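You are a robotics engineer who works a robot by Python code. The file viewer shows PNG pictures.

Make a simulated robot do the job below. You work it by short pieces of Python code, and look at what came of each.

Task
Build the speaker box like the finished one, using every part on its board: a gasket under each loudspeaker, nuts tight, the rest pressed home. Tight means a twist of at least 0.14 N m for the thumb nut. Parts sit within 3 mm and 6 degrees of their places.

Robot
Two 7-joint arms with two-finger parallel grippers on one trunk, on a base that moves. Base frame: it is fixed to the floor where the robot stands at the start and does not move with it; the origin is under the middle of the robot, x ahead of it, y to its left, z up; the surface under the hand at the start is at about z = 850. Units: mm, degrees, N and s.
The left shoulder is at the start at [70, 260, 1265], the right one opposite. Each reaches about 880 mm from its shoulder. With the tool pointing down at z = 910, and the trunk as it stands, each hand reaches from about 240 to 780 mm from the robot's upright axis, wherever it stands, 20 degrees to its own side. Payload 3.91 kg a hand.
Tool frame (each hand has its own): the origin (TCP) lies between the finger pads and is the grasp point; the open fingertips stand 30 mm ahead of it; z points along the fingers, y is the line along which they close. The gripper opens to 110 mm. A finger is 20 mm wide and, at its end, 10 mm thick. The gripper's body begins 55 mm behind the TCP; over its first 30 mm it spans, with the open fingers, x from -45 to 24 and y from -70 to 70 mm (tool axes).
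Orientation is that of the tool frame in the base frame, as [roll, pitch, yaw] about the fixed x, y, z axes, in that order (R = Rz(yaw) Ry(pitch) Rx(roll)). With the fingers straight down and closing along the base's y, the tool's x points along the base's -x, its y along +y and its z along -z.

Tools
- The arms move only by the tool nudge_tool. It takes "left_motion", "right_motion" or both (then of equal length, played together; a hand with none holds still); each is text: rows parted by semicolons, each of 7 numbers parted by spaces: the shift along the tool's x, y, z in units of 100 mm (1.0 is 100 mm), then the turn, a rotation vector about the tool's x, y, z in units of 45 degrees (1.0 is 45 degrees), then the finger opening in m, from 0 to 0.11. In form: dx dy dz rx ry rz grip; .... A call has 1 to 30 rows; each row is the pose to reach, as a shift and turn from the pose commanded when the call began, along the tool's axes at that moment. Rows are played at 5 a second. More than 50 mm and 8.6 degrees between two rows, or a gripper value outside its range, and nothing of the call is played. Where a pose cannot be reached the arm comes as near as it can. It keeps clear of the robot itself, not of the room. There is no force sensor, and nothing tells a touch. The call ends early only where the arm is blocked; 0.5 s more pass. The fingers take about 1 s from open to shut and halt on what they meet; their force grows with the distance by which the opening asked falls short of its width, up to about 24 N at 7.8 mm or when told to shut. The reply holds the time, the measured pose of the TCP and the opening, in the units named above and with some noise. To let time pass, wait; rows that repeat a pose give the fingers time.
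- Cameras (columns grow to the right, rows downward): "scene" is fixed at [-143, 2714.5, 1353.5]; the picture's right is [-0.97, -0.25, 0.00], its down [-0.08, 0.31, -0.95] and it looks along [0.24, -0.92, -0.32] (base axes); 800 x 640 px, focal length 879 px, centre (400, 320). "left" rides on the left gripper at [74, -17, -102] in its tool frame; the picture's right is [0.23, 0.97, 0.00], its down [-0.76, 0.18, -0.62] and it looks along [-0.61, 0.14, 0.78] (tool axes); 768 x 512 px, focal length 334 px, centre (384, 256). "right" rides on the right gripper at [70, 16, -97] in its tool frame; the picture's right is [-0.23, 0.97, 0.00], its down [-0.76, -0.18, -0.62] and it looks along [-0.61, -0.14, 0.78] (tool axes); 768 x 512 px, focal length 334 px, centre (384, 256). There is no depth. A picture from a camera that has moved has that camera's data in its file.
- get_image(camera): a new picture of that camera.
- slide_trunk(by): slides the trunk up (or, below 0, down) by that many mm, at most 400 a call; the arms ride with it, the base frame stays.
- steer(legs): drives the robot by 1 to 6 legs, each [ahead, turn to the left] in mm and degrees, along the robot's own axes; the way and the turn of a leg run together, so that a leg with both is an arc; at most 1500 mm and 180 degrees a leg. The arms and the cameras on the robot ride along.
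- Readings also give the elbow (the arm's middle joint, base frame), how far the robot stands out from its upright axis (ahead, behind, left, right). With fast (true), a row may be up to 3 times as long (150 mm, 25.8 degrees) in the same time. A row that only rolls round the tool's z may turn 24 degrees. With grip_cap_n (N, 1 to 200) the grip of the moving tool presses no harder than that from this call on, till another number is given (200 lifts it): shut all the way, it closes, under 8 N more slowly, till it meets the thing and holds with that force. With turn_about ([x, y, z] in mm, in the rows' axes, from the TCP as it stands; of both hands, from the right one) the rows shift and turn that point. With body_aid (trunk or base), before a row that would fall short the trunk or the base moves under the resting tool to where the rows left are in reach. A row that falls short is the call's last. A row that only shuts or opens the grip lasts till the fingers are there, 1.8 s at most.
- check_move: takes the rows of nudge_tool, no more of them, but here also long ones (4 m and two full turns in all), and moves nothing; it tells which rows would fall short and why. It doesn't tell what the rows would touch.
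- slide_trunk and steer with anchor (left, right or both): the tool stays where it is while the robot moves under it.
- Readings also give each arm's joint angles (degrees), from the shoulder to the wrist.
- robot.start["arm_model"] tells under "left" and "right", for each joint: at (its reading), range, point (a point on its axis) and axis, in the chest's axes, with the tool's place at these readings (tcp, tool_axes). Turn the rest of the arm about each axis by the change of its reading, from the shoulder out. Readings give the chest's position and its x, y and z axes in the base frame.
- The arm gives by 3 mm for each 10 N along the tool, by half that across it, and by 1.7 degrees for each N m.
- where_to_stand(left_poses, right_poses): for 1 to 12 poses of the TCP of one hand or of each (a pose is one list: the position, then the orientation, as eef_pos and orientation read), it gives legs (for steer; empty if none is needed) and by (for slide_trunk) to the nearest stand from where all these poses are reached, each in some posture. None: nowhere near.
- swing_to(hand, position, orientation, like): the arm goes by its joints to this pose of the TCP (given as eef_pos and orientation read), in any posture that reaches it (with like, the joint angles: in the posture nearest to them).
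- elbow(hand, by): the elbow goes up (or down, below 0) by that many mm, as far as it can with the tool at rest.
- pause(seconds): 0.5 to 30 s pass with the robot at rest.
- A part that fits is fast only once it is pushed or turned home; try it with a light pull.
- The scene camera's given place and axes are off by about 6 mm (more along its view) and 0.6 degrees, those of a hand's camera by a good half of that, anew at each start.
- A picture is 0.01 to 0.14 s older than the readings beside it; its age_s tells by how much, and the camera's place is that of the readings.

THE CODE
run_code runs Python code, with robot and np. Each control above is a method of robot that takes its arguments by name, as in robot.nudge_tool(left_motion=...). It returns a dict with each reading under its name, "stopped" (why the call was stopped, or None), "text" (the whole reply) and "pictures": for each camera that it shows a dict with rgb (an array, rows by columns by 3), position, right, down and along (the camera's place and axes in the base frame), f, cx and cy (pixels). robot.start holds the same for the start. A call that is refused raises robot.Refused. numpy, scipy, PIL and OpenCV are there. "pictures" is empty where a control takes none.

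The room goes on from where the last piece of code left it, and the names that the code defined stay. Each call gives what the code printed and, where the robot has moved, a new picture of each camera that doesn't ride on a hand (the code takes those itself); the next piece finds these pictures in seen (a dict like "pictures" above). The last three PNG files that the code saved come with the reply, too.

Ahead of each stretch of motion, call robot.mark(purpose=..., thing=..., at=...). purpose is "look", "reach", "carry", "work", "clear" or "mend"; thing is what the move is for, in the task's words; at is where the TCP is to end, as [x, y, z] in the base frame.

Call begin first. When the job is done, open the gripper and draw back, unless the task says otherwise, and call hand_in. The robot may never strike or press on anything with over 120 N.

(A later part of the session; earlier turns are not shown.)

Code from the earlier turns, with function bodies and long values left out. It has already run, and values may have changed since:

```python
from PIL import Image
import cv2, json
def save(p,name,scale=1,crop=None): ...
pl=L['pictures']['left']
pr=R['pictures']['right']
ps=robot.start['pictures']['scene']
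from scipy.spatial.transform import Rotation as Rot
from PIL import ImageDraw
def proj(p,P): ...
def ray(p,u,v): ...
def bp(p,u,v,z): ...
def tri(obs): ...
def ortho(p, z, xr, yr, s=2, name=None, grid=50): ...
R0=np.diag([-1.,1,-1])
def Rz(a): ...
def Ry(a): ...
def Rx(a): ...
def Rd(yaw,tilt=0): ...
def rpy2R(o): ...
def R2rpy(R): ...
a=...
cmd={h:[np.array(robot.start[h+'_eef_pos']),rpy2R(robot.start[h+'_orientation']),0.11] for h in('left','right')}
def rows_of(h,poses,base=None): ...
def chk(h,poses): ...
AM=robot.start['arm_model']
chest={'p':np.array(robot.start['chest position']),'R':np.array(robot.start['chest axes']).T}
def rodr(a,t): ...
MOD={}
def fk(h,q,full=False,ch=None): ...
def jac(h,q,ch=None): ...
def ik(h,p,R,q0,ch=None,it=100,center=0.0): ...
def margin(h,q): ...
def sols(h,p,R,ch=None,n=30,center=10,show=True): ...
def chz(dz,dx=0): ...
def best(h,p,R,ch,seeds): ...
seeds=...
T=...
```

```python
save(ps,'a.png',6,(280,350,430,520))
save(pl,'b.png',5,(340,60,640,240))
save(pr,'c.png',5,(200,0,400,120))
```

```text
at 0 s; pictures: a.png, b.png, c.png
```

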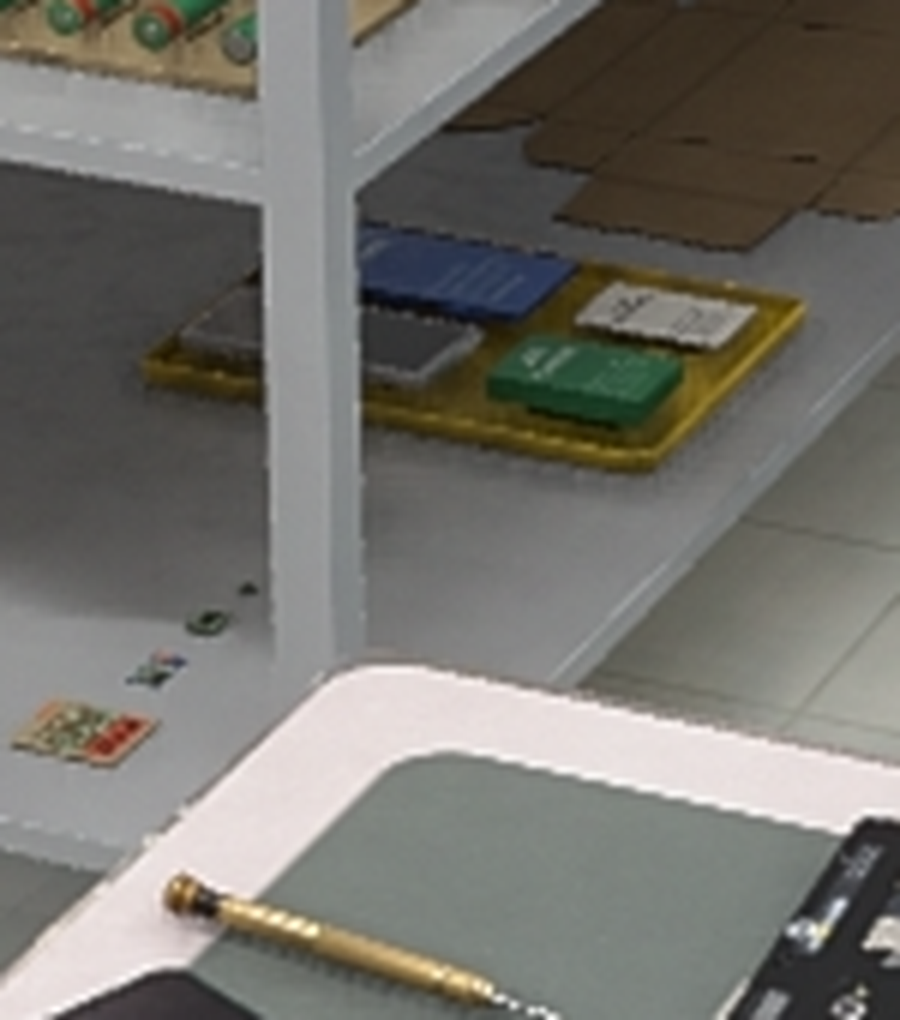

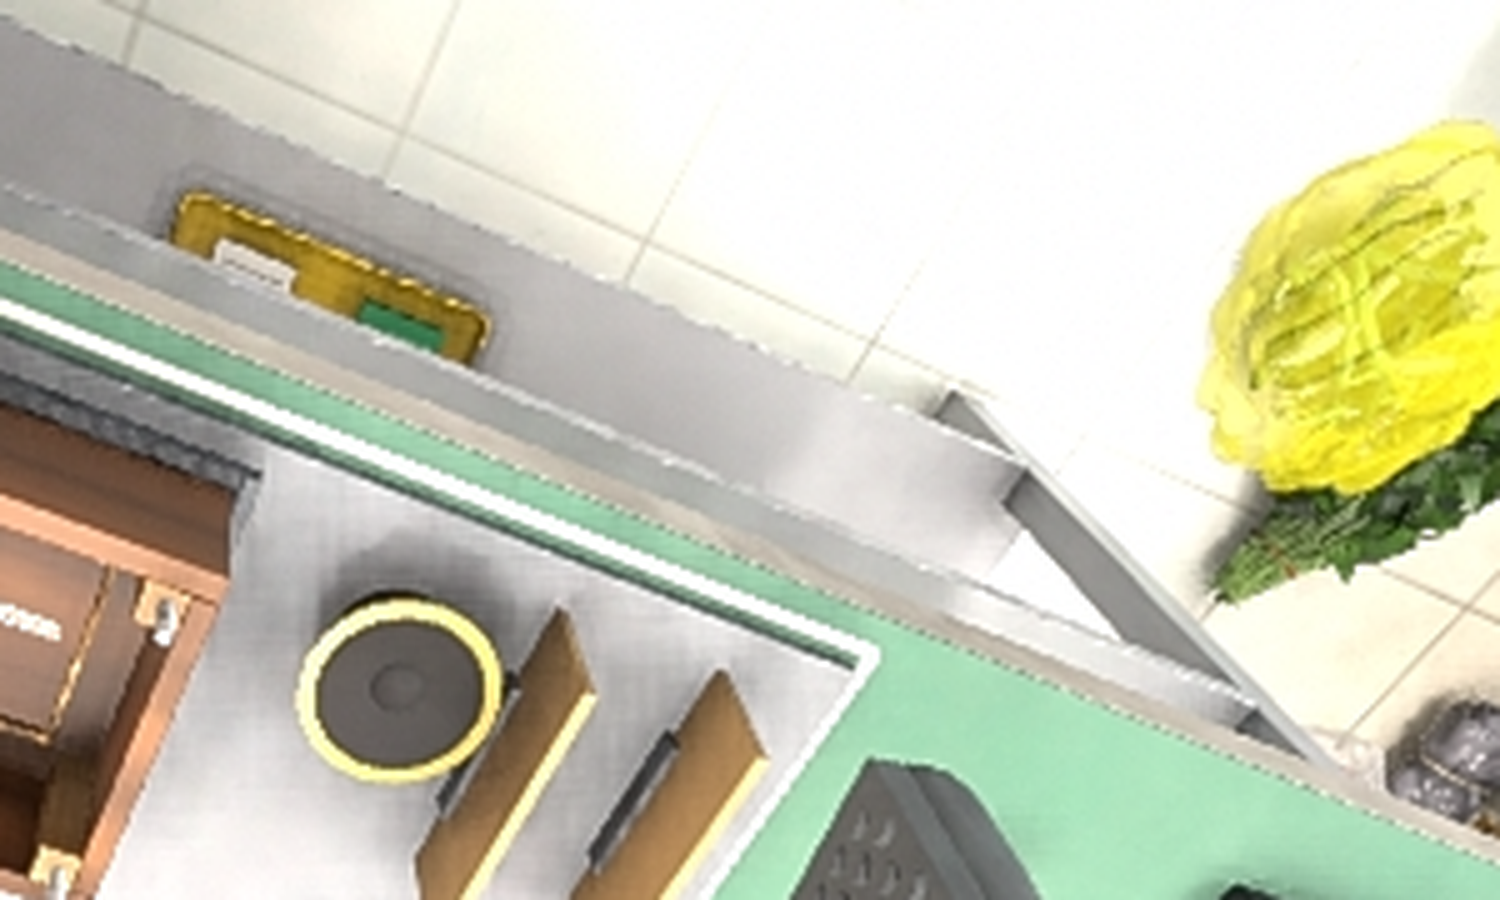

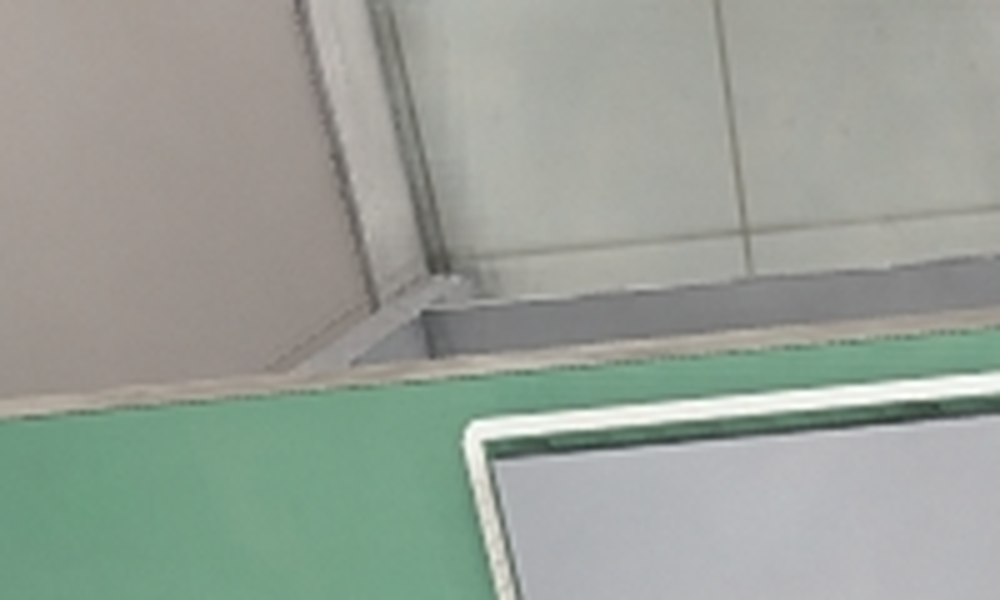

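```python
A=bp(pl,530,138.4,0); B=bp(pr,200+462/5,277/5,0); print(A,B)
print('front x at y=0',B[0]+(A[0]-B[0])*(0-B[1])/(A[1]-B[1]))
for z in (120,150,180,210): print(z,bp(pl,545,153.2,z), bp(pl,340+300/5,60+150/5,z))
def chs(x,y,hd,dz): return {'p':np.array([x,y,1264.6+dz]),'R':Rz(hd)}
T=[('left',[470,310,900],172),('left',[430,10,920],172),('left',[400,-90,940],172),('left',[790,165,885],172),('left',[790,165,960],172),('left',[735,-25,880],82),('left',[640,25,880],172),
   ('right',[735,-25,880],-98),('right',[735,-25,880],172),('right',[400,-80,940],172),('right',[410,130,940],172),('right',[520,115,940],172),('right',[470,85,940],172)]
seeds=[[100,11,-114,95,-66,0,-15],[100,-5,-125,40,-66,30,-100]]
for st in [(90,0,0,-100),(110,0,0,-100),(90,0,-8,-100),(110,0,-8,-100)]:
    print(st)
    for h,p,y in T:
        q,m,e=best(h,p,Rd(y),chs(*st),seeds)
        print('   ',h,p,y, (np.round(q),round(m)) if q is not None else 'short %.0f'%e)
```

```text
[535.04737743 762.26873146   0.        ] [ 361.64670528 -506.74306014    0.        ]
front x at y=0 430.8892354253824
120 [543.50957493 782.64707814 120.        ] [459.29294539 207.59652815 120.        ]
150 [535.44982062 765.57413295 150.        ] [453.3391333  204.90344167 150.        ]
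180 [527.39006631 748.50118776 180.        ] [447.38532121 202.2103552  180.        ]
210 [519.330312   731.42824257 210.        ] [441.43150913 199.51726872 210.        ]
(90, 0, 0, -100)
    left [470, 310, 900] 172 (array([ 109.,   49., -117.,  136.,  -72.,   -1.,  -14.]), 8)
    left [430, 10, 920] 172 (array([ 111.,   -4., -108.,  125.,  -63.,    6.,   29.]), 19)
    left [400, -90, 940] 172 (array([ 114.,  -18., -103.,  113.,  -62.,   14.,   34.]), 5)
    left [790, 165, 885] 172 (array([  96.,   -5., -142.,   32.,  -62.,   47.,  -51.]), 5)
    left [790, 165, 960] 172 (array([ 105.,   -5., -145.,   36.,  -63.,   53.,  -50.]), 2)
    left [735, -25, 880] 82 (array([  98.,  -23., -147.,   37.,  -51.,   50., -114.]), 0)
    left [640, 25, 880] 172 (array([ 101.,   -1., -115.,   79.,  -67.,   15.,  -17.]), 17)
    right [735, -25, 880] -98 (array([  98.,  -14., -130.,   41.,  -66.,   36., -112.]), 9)
    right [735, -25, 880] 172 (array([  97.,  -14., -127.,   39.,  -68.,   34.,  -25.]), 9)
    right [400, -80, 940] 172 (array([ 115.,    4., -108.,  141.,  -61.,    4.,   52.]), 3)
    right [410, 130, 940] 172 (array([ 114.,  -23., -103.,  103.,  -63.,   17.,   45.]), 0)
    right [520, 115, 940] 172 (array([ 111.,  -18., -109.,   87.,  -65.,   21.,   24.]), 5)
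    right [470, 85, 940] 172 (array([ 113.,  -14., -107.,  103.,  -63.,   17.,   36.]), 9)
(110, 0, 0, -100)
    left [470, 310, 900] 172 (array([ 109.,   49., -118.,  141.,  -72.,   -2.,  -10.]), 3)
    left [430, 10, 920] 172 (array([ 111.,   -5., -107.,  128.,  -62.,    5.,   34.]), 16)
    left [400, -90, 940] 172 (array([ 115.,  -20., -102.,  115.,  -62.,   13.,   38.]), 3)
    left [790, 165, 885] 172 (array([  97.,    0., -125.,   40.,  -71.,   30.,  -55.]), 13)
    left [790, 165, 960] 172 (array([ 106.,   -0., -130.,   44.,  -72.,   39.,  -53.]), 12)
    left [735, -25, 880] 82 (array([  99.,  -19., -133.,   42.,  -62.,   38., -120.]), 4)
    left [640, 25, 880] 172 (array([ 101.,    0., -114.,   85.,  -67.,   13.,  -13.]), 17)
    right [735, -25, 880] -98 (array([  98.,   -9., -122.,   51.,  -68.,   27., -109.]), 14)
    right [735, -25, 880] 172 (array([  97.,   -9., -120.,   50.,  -70.,   25.,  -20.]), 14)
    right [400, -80, 940] 172 (array([ 117.,    1., -109.,  144.,  -58.,    3.,   57.]), 0)
    right [410, 130, 940] 172 (array([103., -23., -92., 103., -81.,  10.,  45.]), 0)
    right [520, 115, 940] 172 (array([ 112.,  -18., -108.,   91.,  -65.,   20.,   28.]), 5)
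    right [470, 85, 940] 172 (array([ 113.,  -15., -106.,  106.,  -63.,   16.,   40.]), 8)
(90, 0, -8, -100)
    left [470, 310, 900] 172 (array([ 111.,   61., -119.,  144.,  -76.,   -2.,  -10.]), 0)
    left [430, 10, 920] 172 (array([ 111.,    2., -109.,  133.,  -63.,    4.,   38.]), 11)
    left [400, -90, 940] 172 (array([ 114.,  -12., -104.,  120.,  -62.,   11.,   42.]), 11)
    left [790, 165, 885] 172 (array([  98.,   14., -120.,   50.,  -72.,   23.,  -52.]), 12)
    left [790, 165, 960] 172 (array([ 107.,   13., -126.,   53.,  -74.,   32.,  -51.]), 10)
    left [735, -25, 880] 82 (array([  99.,   -6., -124.,   51.,  -67.,   28., -120.]), 17)
    left [640, 25, 880] 172 (array([ 102.,   10., -115.,   91.,  -67.,   11.,  -10.]), 17)
    right [735, -25, 880] -98 short 16
    right [735, -25, 880] 172 short 16
    right [400, -80, 940] 172 (array([ 114.,   -1., -106.,  133.,  -62.,    7.,   43.]), 11)
    right [410, 130, 940] 172 short 38
    right [520, 115, 940] 172 short 13
    right [470, 85, 940] 172 (array([ 113.,  -22., -105.,   94.,  -64.,   19.,   28.]), 1)
(110, 0, -8, -100)
    left [470, 310, 900] 172 short 10
    left [430, 10, 920] 172 (array([ 112.,    0., -108.,  136.,  -62.,    3.,   43.]), 8)
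    left [400, -90, 940] 172 (array([ 115.,  -14., -103.,  122.,  -62.,   11.,   46.]), 9)
    left [790, 165, 885] 172 (array([  99.,   18., -118.,   61.,  -71.,   20.,  -46.]), 13)
    left [790, 165, 960] 172 (array([ 108.,   17., -123.,   63.,  -73.,   28.,  -45.]), 11)
    left [735, -25, 880] 82 (array([  99.,   -3., -121.,   59.,  -67.,   24., -116.]), 17)
    left [640, 25, 880] 172 (array([ 102.,   11., -115.,   96.,  -67.,   10.,   -6.]), 17)
    right [735, -25, 880] -98 short 13
    right [735, -25, 880] 172 short 15
    right [400, -80, 940] 172 (array([ 115.,   -3., -105.,  137.,  -61.,    6.,   48.]), 7)
    right [410, 130, 940] 172 short 33
    right [520, 115, 940] 172 short 11
    right [470, 85, 940] 172 (array([ 114.,  -23., -104.,   98.,  -63.,   18.,   32.]), 0)
at 0 s; pictures: none, as the robot has not moved
```

```python
PICS={}; LAST={}
def upd(r):
    LAST.update({k:v for k,v in r.items() if k not in('pictures','text')})
    chest['p']=np.array(r['chest position']); chest['R']=np.array(r['chest axes']).T
def meas(h): return np.array(LAST[h+'_eef_pos']),rpy2R(LAST[h+'_orientation'])
def snap(h,name,scale=2,show=True):
    p=robot.get_image(camera=h)['pictures'][h]
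    p['hand']=h; p['tcp'],p['Rt']=meas(h); p['grip']=LAST[h+'_grip_width']; p['q']=LAST[h+'_joint angles']; PICS[name]=p
    if show: save(p,name+'.png',scale)
    return p
upd(robot.start)
for n,p,h in(('l0',pl,'left'),('r0',pr,'right')):
    p['hand']=h; p['tcp'],p['Rt']=meas(h); p['grip']=110; PICS[n]=p
robot.mark(purpose='reach',thing='parts on the speaker box board',at=[385,116,1217])
r=robot.steer(legs=[[90,0]]); upd(r); print(r['text'])
snap('left','l1'); snap('right','r1')
```

```text
time: 1.8
left_eef_pos: [381.9, 116.2, 1216.8]
left_orientation: [180.0, 0.1, 180.0]
left_grip_width: 110.1
left_joint angles: [134.8, 20.6, -86.9, 140.9, -64.4, 39.7, -139.1]
left_elbow: [419.1, 365.5, 1523.0]
right_eef_pos: [423.0, -193.4, 1173.9]
right_orientation: [179.9, 0.2, 180.0]
right_grip_width: 110.0
right_joint angles: [130.3, 32.5, -96.6, 143.8, -70.1, 31.9, -155.0]
right_elbow: [416.4, -437.4, 1481.4]
trunk travel left (down, up): [-775.0, 165.0]
robot x, y, heading: [90.4, -0.1, 0.2]
stands out: [406.0, 284.0, 435.0, 506.0]
chest position: [87.7, 0.6, 1265.1]
chest axes: [[1.0, 0.0, 0.0023], [0.0, 1.0, 0.0], [-0.0023, 0.0, 1.0]]
at 2 s; pictures: scene, l1.png, r1.png
```

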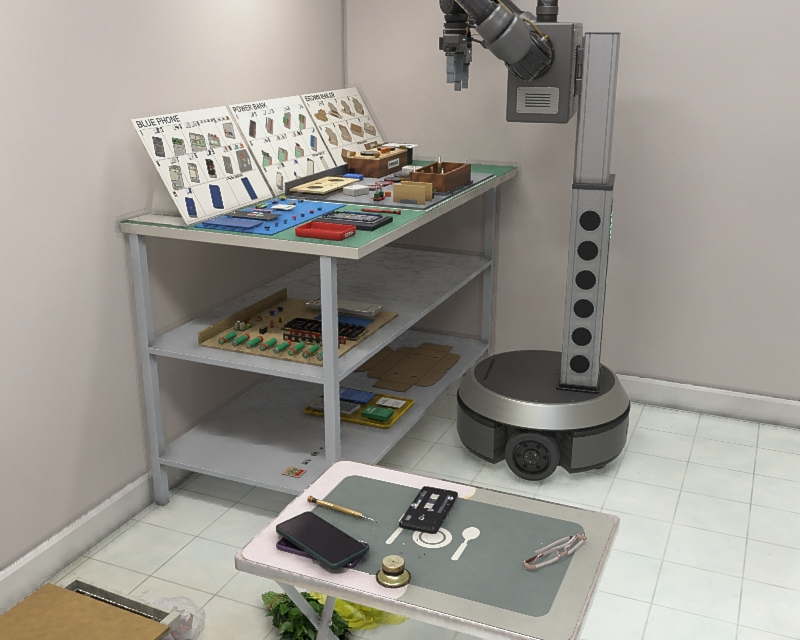

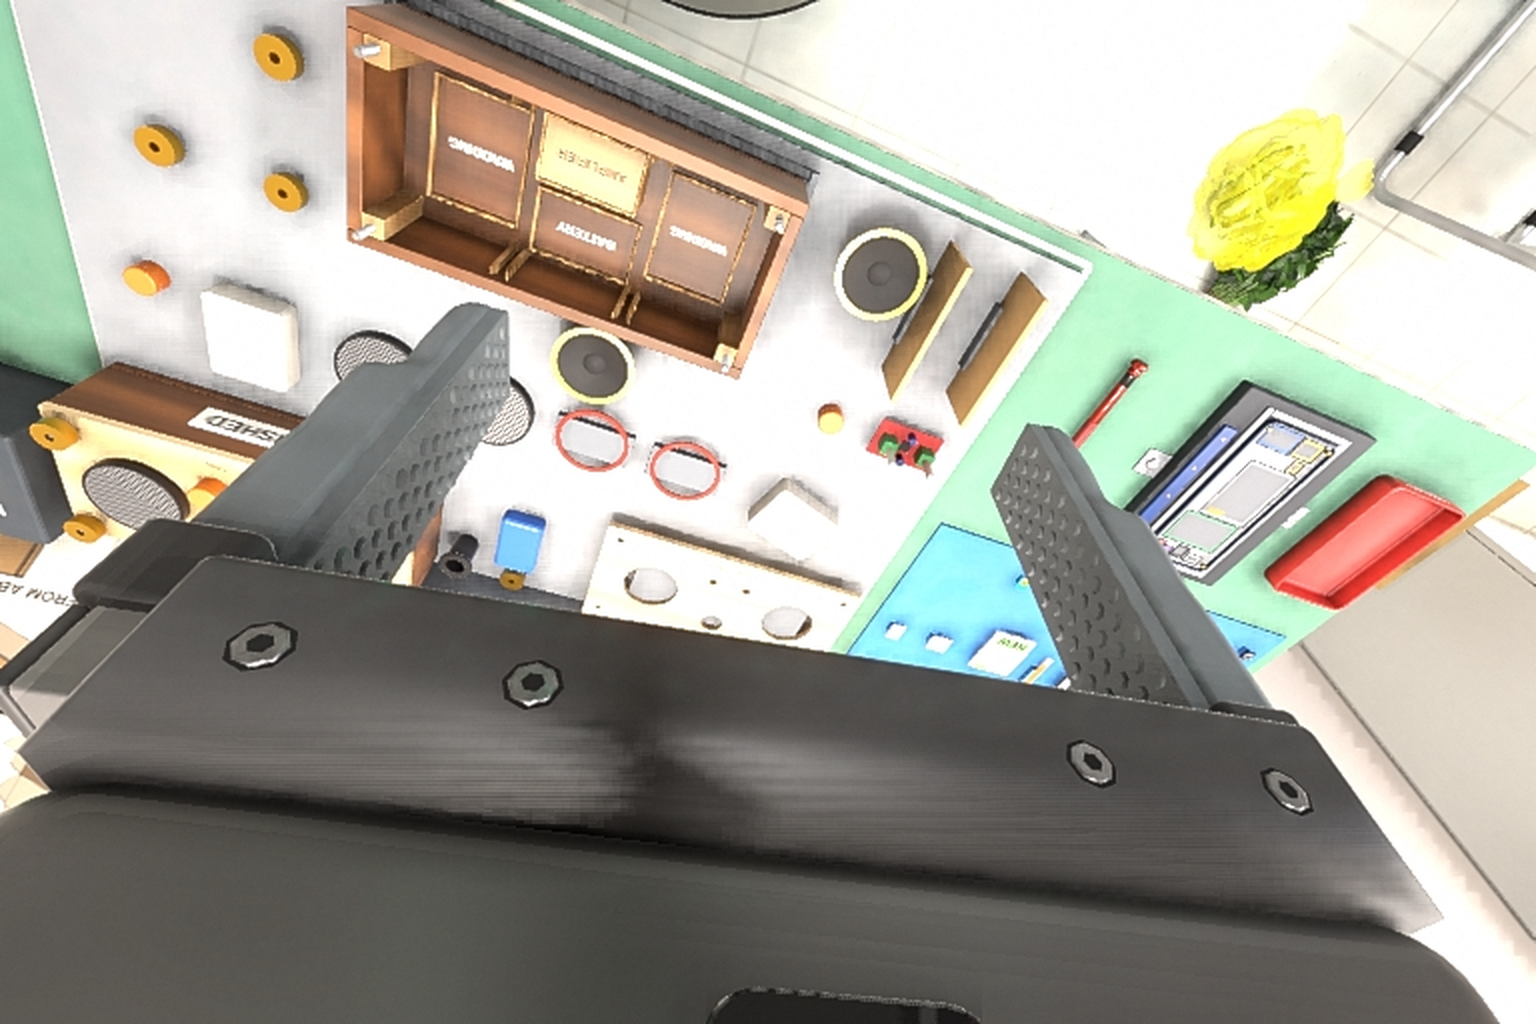

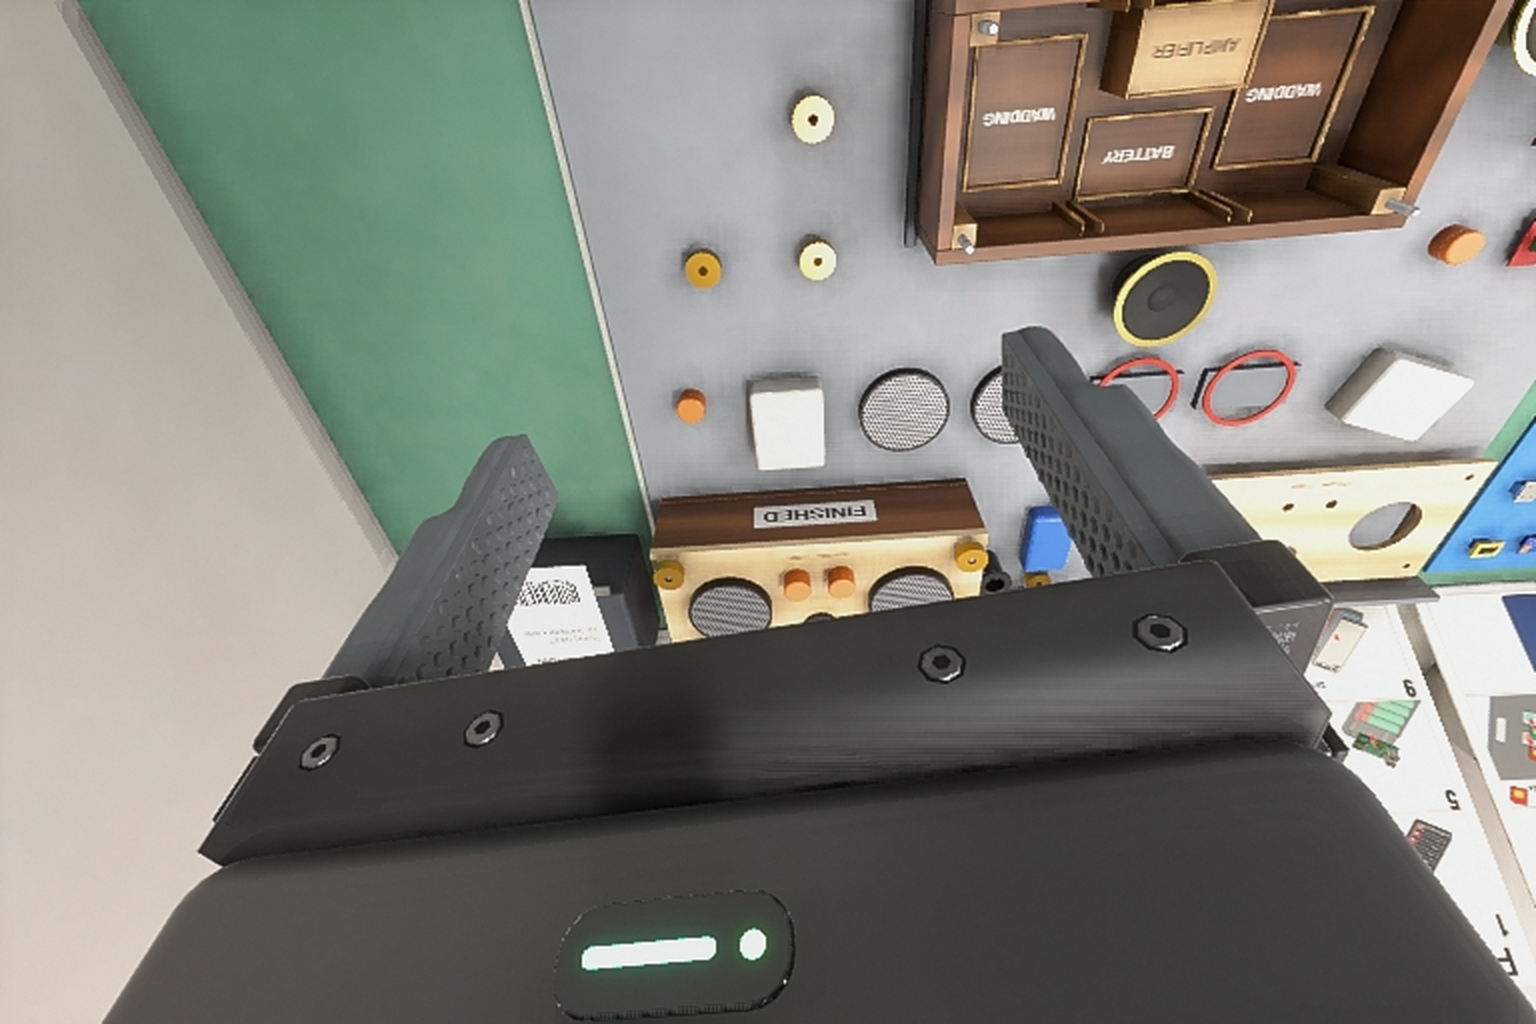

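```python
ortho(PICS['l1'],855,(350,900),(-400,400),1.9,'ol.png')
save(PICS['l1'],'a.png',6,(190,230,450,340))
save(PICS['r1'],'b.png',5,(300,220,560,330))
```

```text
at 2 s; pictures: ol.png, a.png, b.png
```

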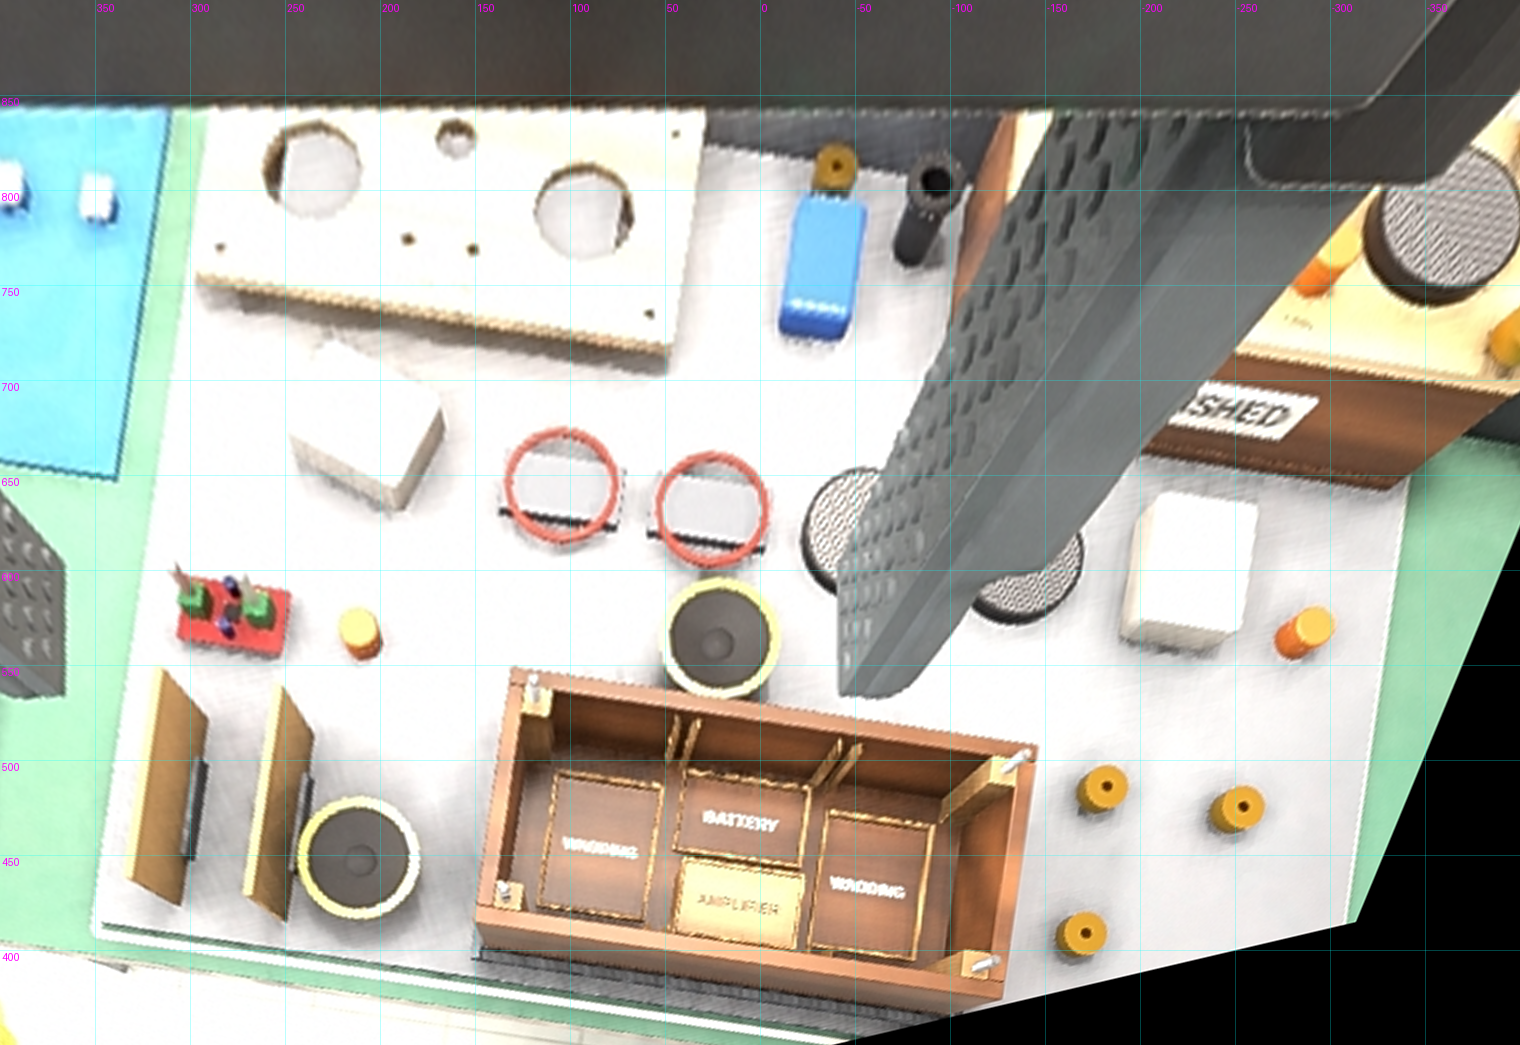

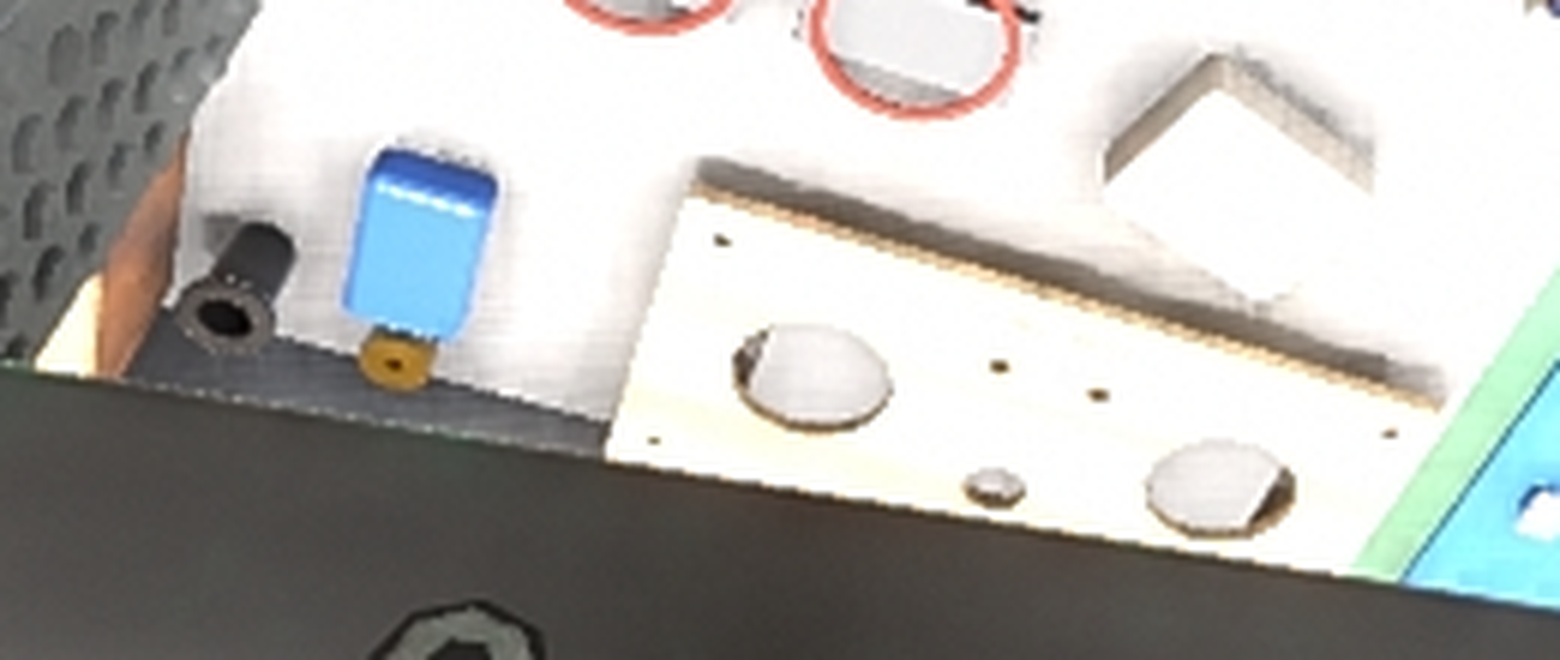

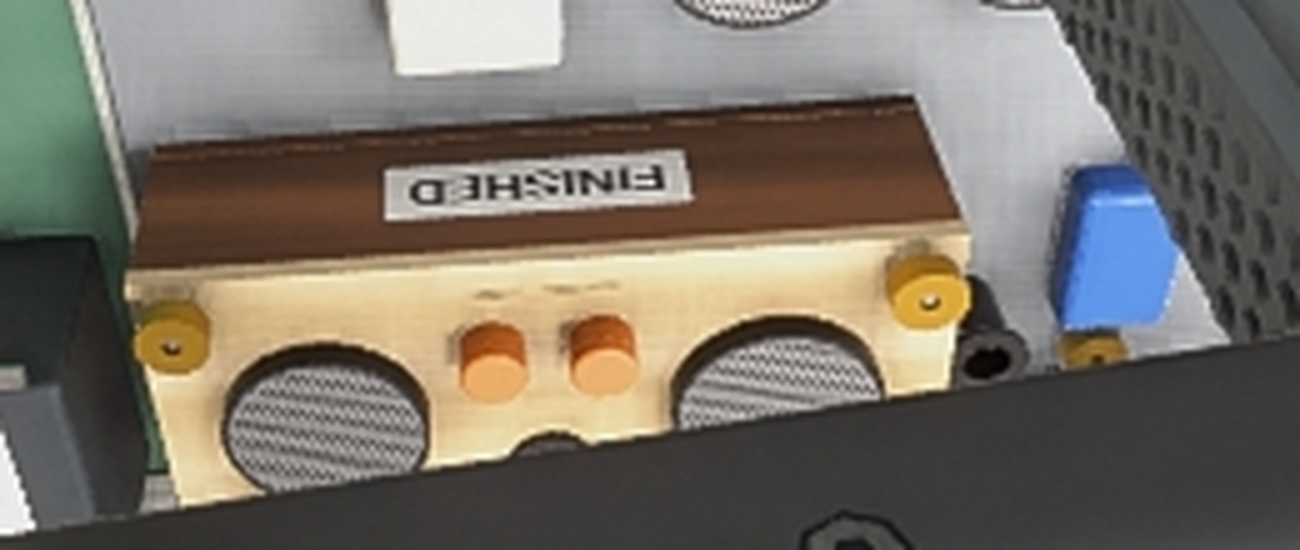

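```python
def toolcam(p):
    R=p['Rt']; return dict(position=R.T@(p['position']-p['tcp']),right=R.T@p['right'],down=R.T@p['down'],along=R.T@p['along'],f=p['f'],cx=p['cx'],cy=p['cy'],rgb=p['rgb'])
for n in PICS:
    t=toolcam(PICS[n]); print(n,np.round(t['position'],2),np.round(t['right'],4),np.round(t['along'],4))
def planeview(p,O,U,V,ur,vr,s,name=None,grid=10,gain=1):
    us=np.arange(ur[0],ur[1],1/s); vs=np.arange(vr[0],vr[1],1/s)
    Vv,Uu=np.meshgrid(vs,us,indexing='ij')
    P=np.asarray(O,float)+Uu[...,None]*np.asarray(U,float)+Vv[...,None]*np.asarray(V,float)
    uv=proj(p,P).astype(np.float32)
    im=cv2.remap(p['rgb'],uv[...,0]-0.5,uv[...,1]-0.5,cv2.INTER_CUBIC)
    im=Image.fromarray(np.clip(im*float(gain),0,255).astype(np.uint8))
    if grid:
        d=ImageDraw.Draw(im,'RGBA')
        for u in np.arange(np.ceil(ur[0]/grid)*grid,ur[1],grid):
            c=(u-ur[0])*s; d.line([(c,0),(c,im.height)],fill=(0,255,255,70)); d.text((c+2,2),'%g'%u,fill=(255,0,255,255))
        for v in np.arange(np.ceil(vr[0]/grid)*grid,vr[1],grid):
            c=(v-vr[0])*s; d.line([(0,c),(im.width,c)],fill=(0,255,255,70)); d.text((2,c+1),'%g'%v,fill=(255,0,255,255))
    if name: im.save(name)
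    return im
planeview(toolcam(PICS['l1']),[10,0,0],[0,1,0],[0,0,1],(-95,95),(-60,45),7,'a.png',gain=1.4)
planeview(toolcam(PICS['r1']),[10,0,0],[0,1,0],[0,0,1],(-95,95),(-60,45),7,'b.png',gain=1.4)
```

```text
l0 [  73.8   -16.58 -102.47] [2.279e-01 9.737e-01 1.000e-04] [-0.6065  0.142   0.7824]
r0 [ 70.53  17.07 -95.89] [-2.283e-01  9.736e-01  5.000e-04] [-0.6065 -0.1426  0.7822]
l1 [  73.32  -18.   -103.73] [ 2.285e-01  9.736e-01 -2.000e-04] [-0.607   0.1426  0.7817]
r1 [ 69.46  17.27 -97.11] [-0.2272  0.9739 -0.0011] [-0.6075 -0.1409  0.7818]
at 2 s; pictures: a.png, b.png
```

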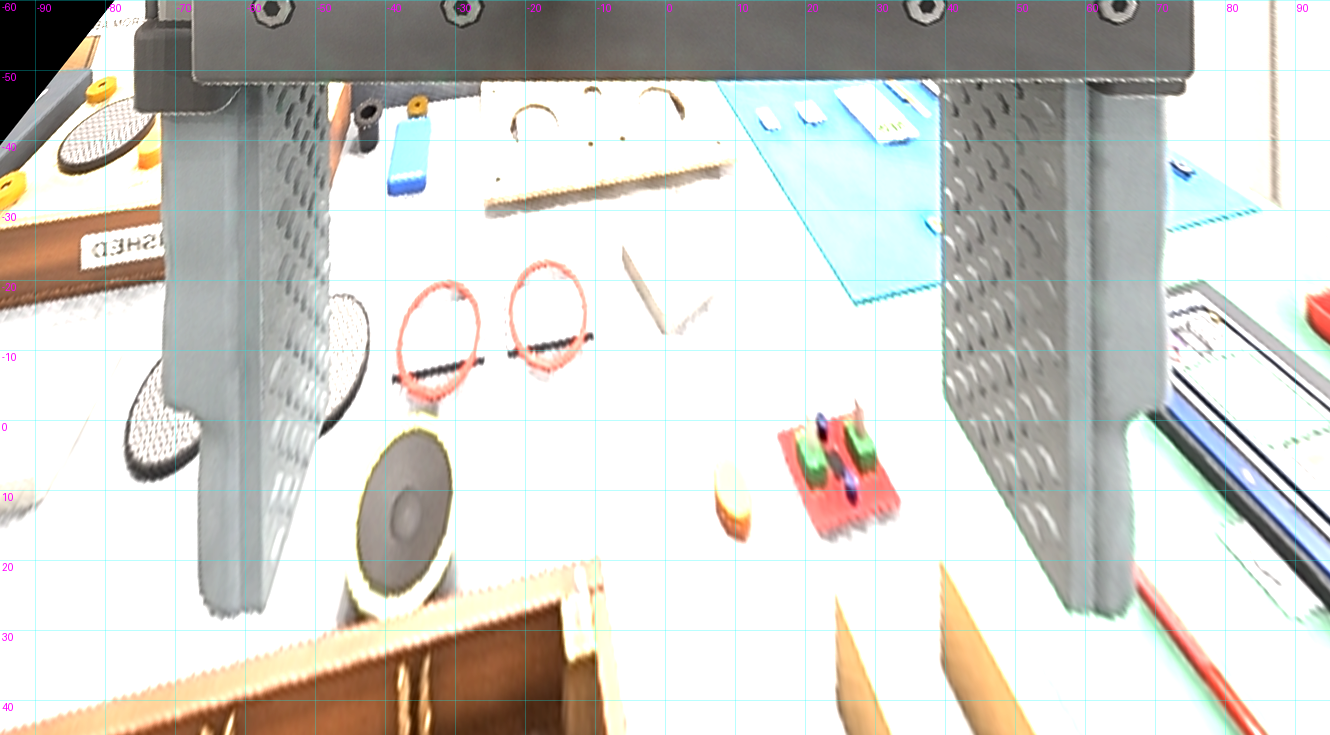

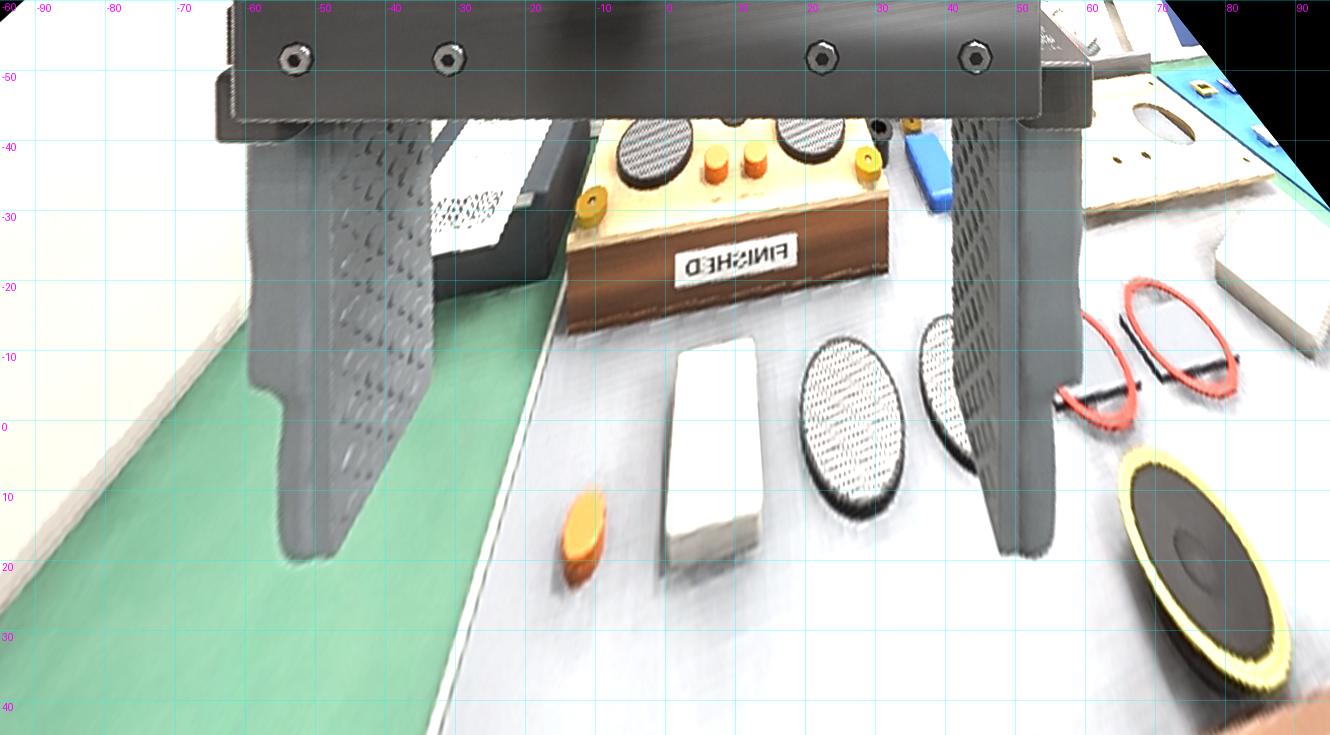

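```python
from scipy.spatial.transform import Slerp
for i in range(3):
    p=robot.get_image(camera='left')['pictures']['left']; print(p['position'],p['along'],p['age_s'],np.abs(p['rgb'].astype(int)-PICS['l1']['rgb']).mean())
for h in cmd:
    cmd[h][0],cmd[h][1]=meas(h)
def yaw_of(R):
    return np.degrees(np.arctan2(-R[1,0],-R[0,0]))
def path(h,wps,vmax=45,wmax=8.2,ease=True,start=None,n=None,blend=0):
    """wps: list of (p,R,g); returns rows (p,R,g) along a polyline with rounded corners, eased ends"""
    s=start or cmd[h]
    P=[np.array(s[0],float)]+[np.array(w[0],float) for w in wps]; Rs=[s[1]]+[w[1] for w in wps]; G=[s[2]]+[w[2] for w in wps]
    L=[max(np.linalg.norm(P[i+1]-P[i])/vmax,np.degrees(Rot.from_matrix(Rs[i].T@Rs[i+1]).magnitude())/wmax,0.05) for i in range(len(wps))]
    T=np.r_[0,np.cumsum(L)]; tot=T[-1]
    sl=Slerp(T,Rot.from_matrix(np.array(Rs))); P=np.array(P)
    def at(t): return np.array([np.interp(t,T,P[:,k]) for k in range(3)])
    N=n or int(np.ceil(tot+(1.5 if ease else 0)-1e-6))
    N=max(N,1)
    w=np.ones(N)
    if ease and N>=3:
        w[0]=0.5; w[-1]=0.35
        if N>=6: w[-2]=0.7
    ts=np.cumsum(w)/w.sum()*tot
    out=[]
    for t in ts:
        t=min(t,tot); p=at(t)
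        if blend:
            b=min(blend,t,tot-t)
            if b>0: p=np.mean([at(x) for x in np.linspace(t-b,t+b,9)],0)
        out.append((p,sl(t).as_matrix(),float(np.interp(t,T,G))))
    return out
def play(left=None,right=None,quiet=False,check=False,**kw):
    a={}; 
    if left and right:
        N=max(len(left),len(right)); left=left+[left[-1]]*(N-len(left)); right=right+[right[-1]]*(N-len(right))
    if left: a['left_motion']=rows_of('left',left)
    if right: a['right_motion']=rows_of('right',right)
    if check:
        r=robot.check_move(**a); print('check:',r['text']); return r
    r=robot.nudge_tool(**a,**kw); upd(r)
    for h,ps_ in(('left',left),('right',right)):
        if ps_:
            cmd[h]=[np.array(ps_[-1][0],float),ps_[-1][1],ps_[-1][2]]
            p,R=meas(h); e=p-cmd[h][0]; er=np.degrees(Rot.from_matrix(R@cmd[h][1].T).as_rotvec())
            LOG.append((h,r['time'],cmd[h][0].copy(),p,er,LAST[h+'_grip_width']))
            if not quiet: print(h,'t',r['time'],'pos',p,'err',np.round(e,1),'rot err',np.round(er,2),'yaw %.1f'%yaw_of(R),'grip',LAST[h+'_grip_width'],'q',LAST[h+'_joint angles'])
    if r['stopped']: print('STOPPED',r['stopped'],r['text'])
    elif 'short' in r['text']: print(r['text'])
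    return r
LOG=[]
Lp=path('left',[([540,150,1100],Rd(76),.10)]); Rp=path('right',[([520,-200,1090],Rd(-48),.10)],n=len(Lp))
Lp2=path('left',[([668,200,985],Rd(152),.09)],start=Lp[-1]); Rp2=path('right',[([596,-215,985],Rd(-96),.09)],start=Rp[-1],n=len(Lp2))
print(len(Lp),len(Lp2))
play(Lp+Lp2,Rp+Rp2,check=True)
```

```text
[ 308.4   98.2 1320.4] [ 0.6084  0.1426 -0.7806] 0.071 4.774053785536024
[ 308.4   98.2 1320.4] [ 0.6084  0.1426 -0.7806] 0.071 4.612713283962673
[ 308.4   98.2 1320.4] [ 0.6084  0.1426 -0.7806] 0.071 0.950531005859375
11 11
check: every row is in reach
at 2 s; pictures: scene
```

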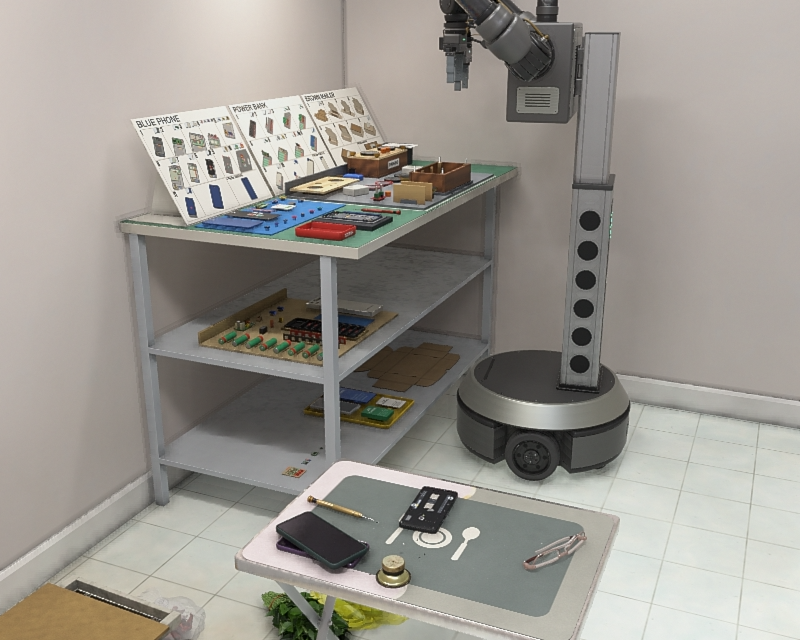

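```python
def snap(h,name,scale=2,show=True,n=3):
    ims=[]
    for i in range(n):
        p=robot.get_image(camera=h)['pictures'][h]; ims.append(p['rgb'].astype(np.float32))
    p['rgb']=np.clip(np.mean(ims,0)+0.5,0,255).astype(np.uint8)
    p['hand']=h; p['tcp'],p['Rt']=meas(h); p['grip']=LAST[h+'_grip_width']; p['q']=LAST[h+'_joint angles']; p['cmd']=[np.array(cmd[h][0]),cmd[h][1].copy()]; PICS[name]=p
    if show: save(p,name+'.png',scale)
    return p
robot.mark(purpose='reach',thing='wadding blocks',at=[668,200,985])
play(Lp,Rp)
snap('left','l2'); snap('right','r2')
for n in ('l2','r2'):
    t=toolcam(PICS[n]); print(n,np.round(t['position'],2),np.round(t['right'],4),np.round(t['along'],4))
```

```text
left t 4.5 pos [ 543.4  150.  1101.3] err [3.4 0.  1.3] rot err [-0.05  0.22  0.1 ] yaw 76.1 grip 100.0 q [117.3, 22.3, -108.2, 118.2, -71.5, 18.9, -98.9]
right t 4.5 pos [ 522.4 -199.5 1088.6] err [ 2.4  0.5 -1.4] rot err [ 0.21 -0.08 -0.1 ] yaw -48.1 grip 100.1 q [118.5, 30.0, -111.4, 126.2, -70.1, 15.9, -127.5]
l2 [  73.66  -18.65 -101.74] [2.301e-01 9.731e-01 1.000e-04] [-0.6061  0.1433  0.7823]
r2 [ 69.51  14.99 -96.93] [-0.2283  0.9736 -0.0014] [-0.6055 -0.1408  0.7834]
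at 5 s; pictures: scene, l2.png, r2.png
```

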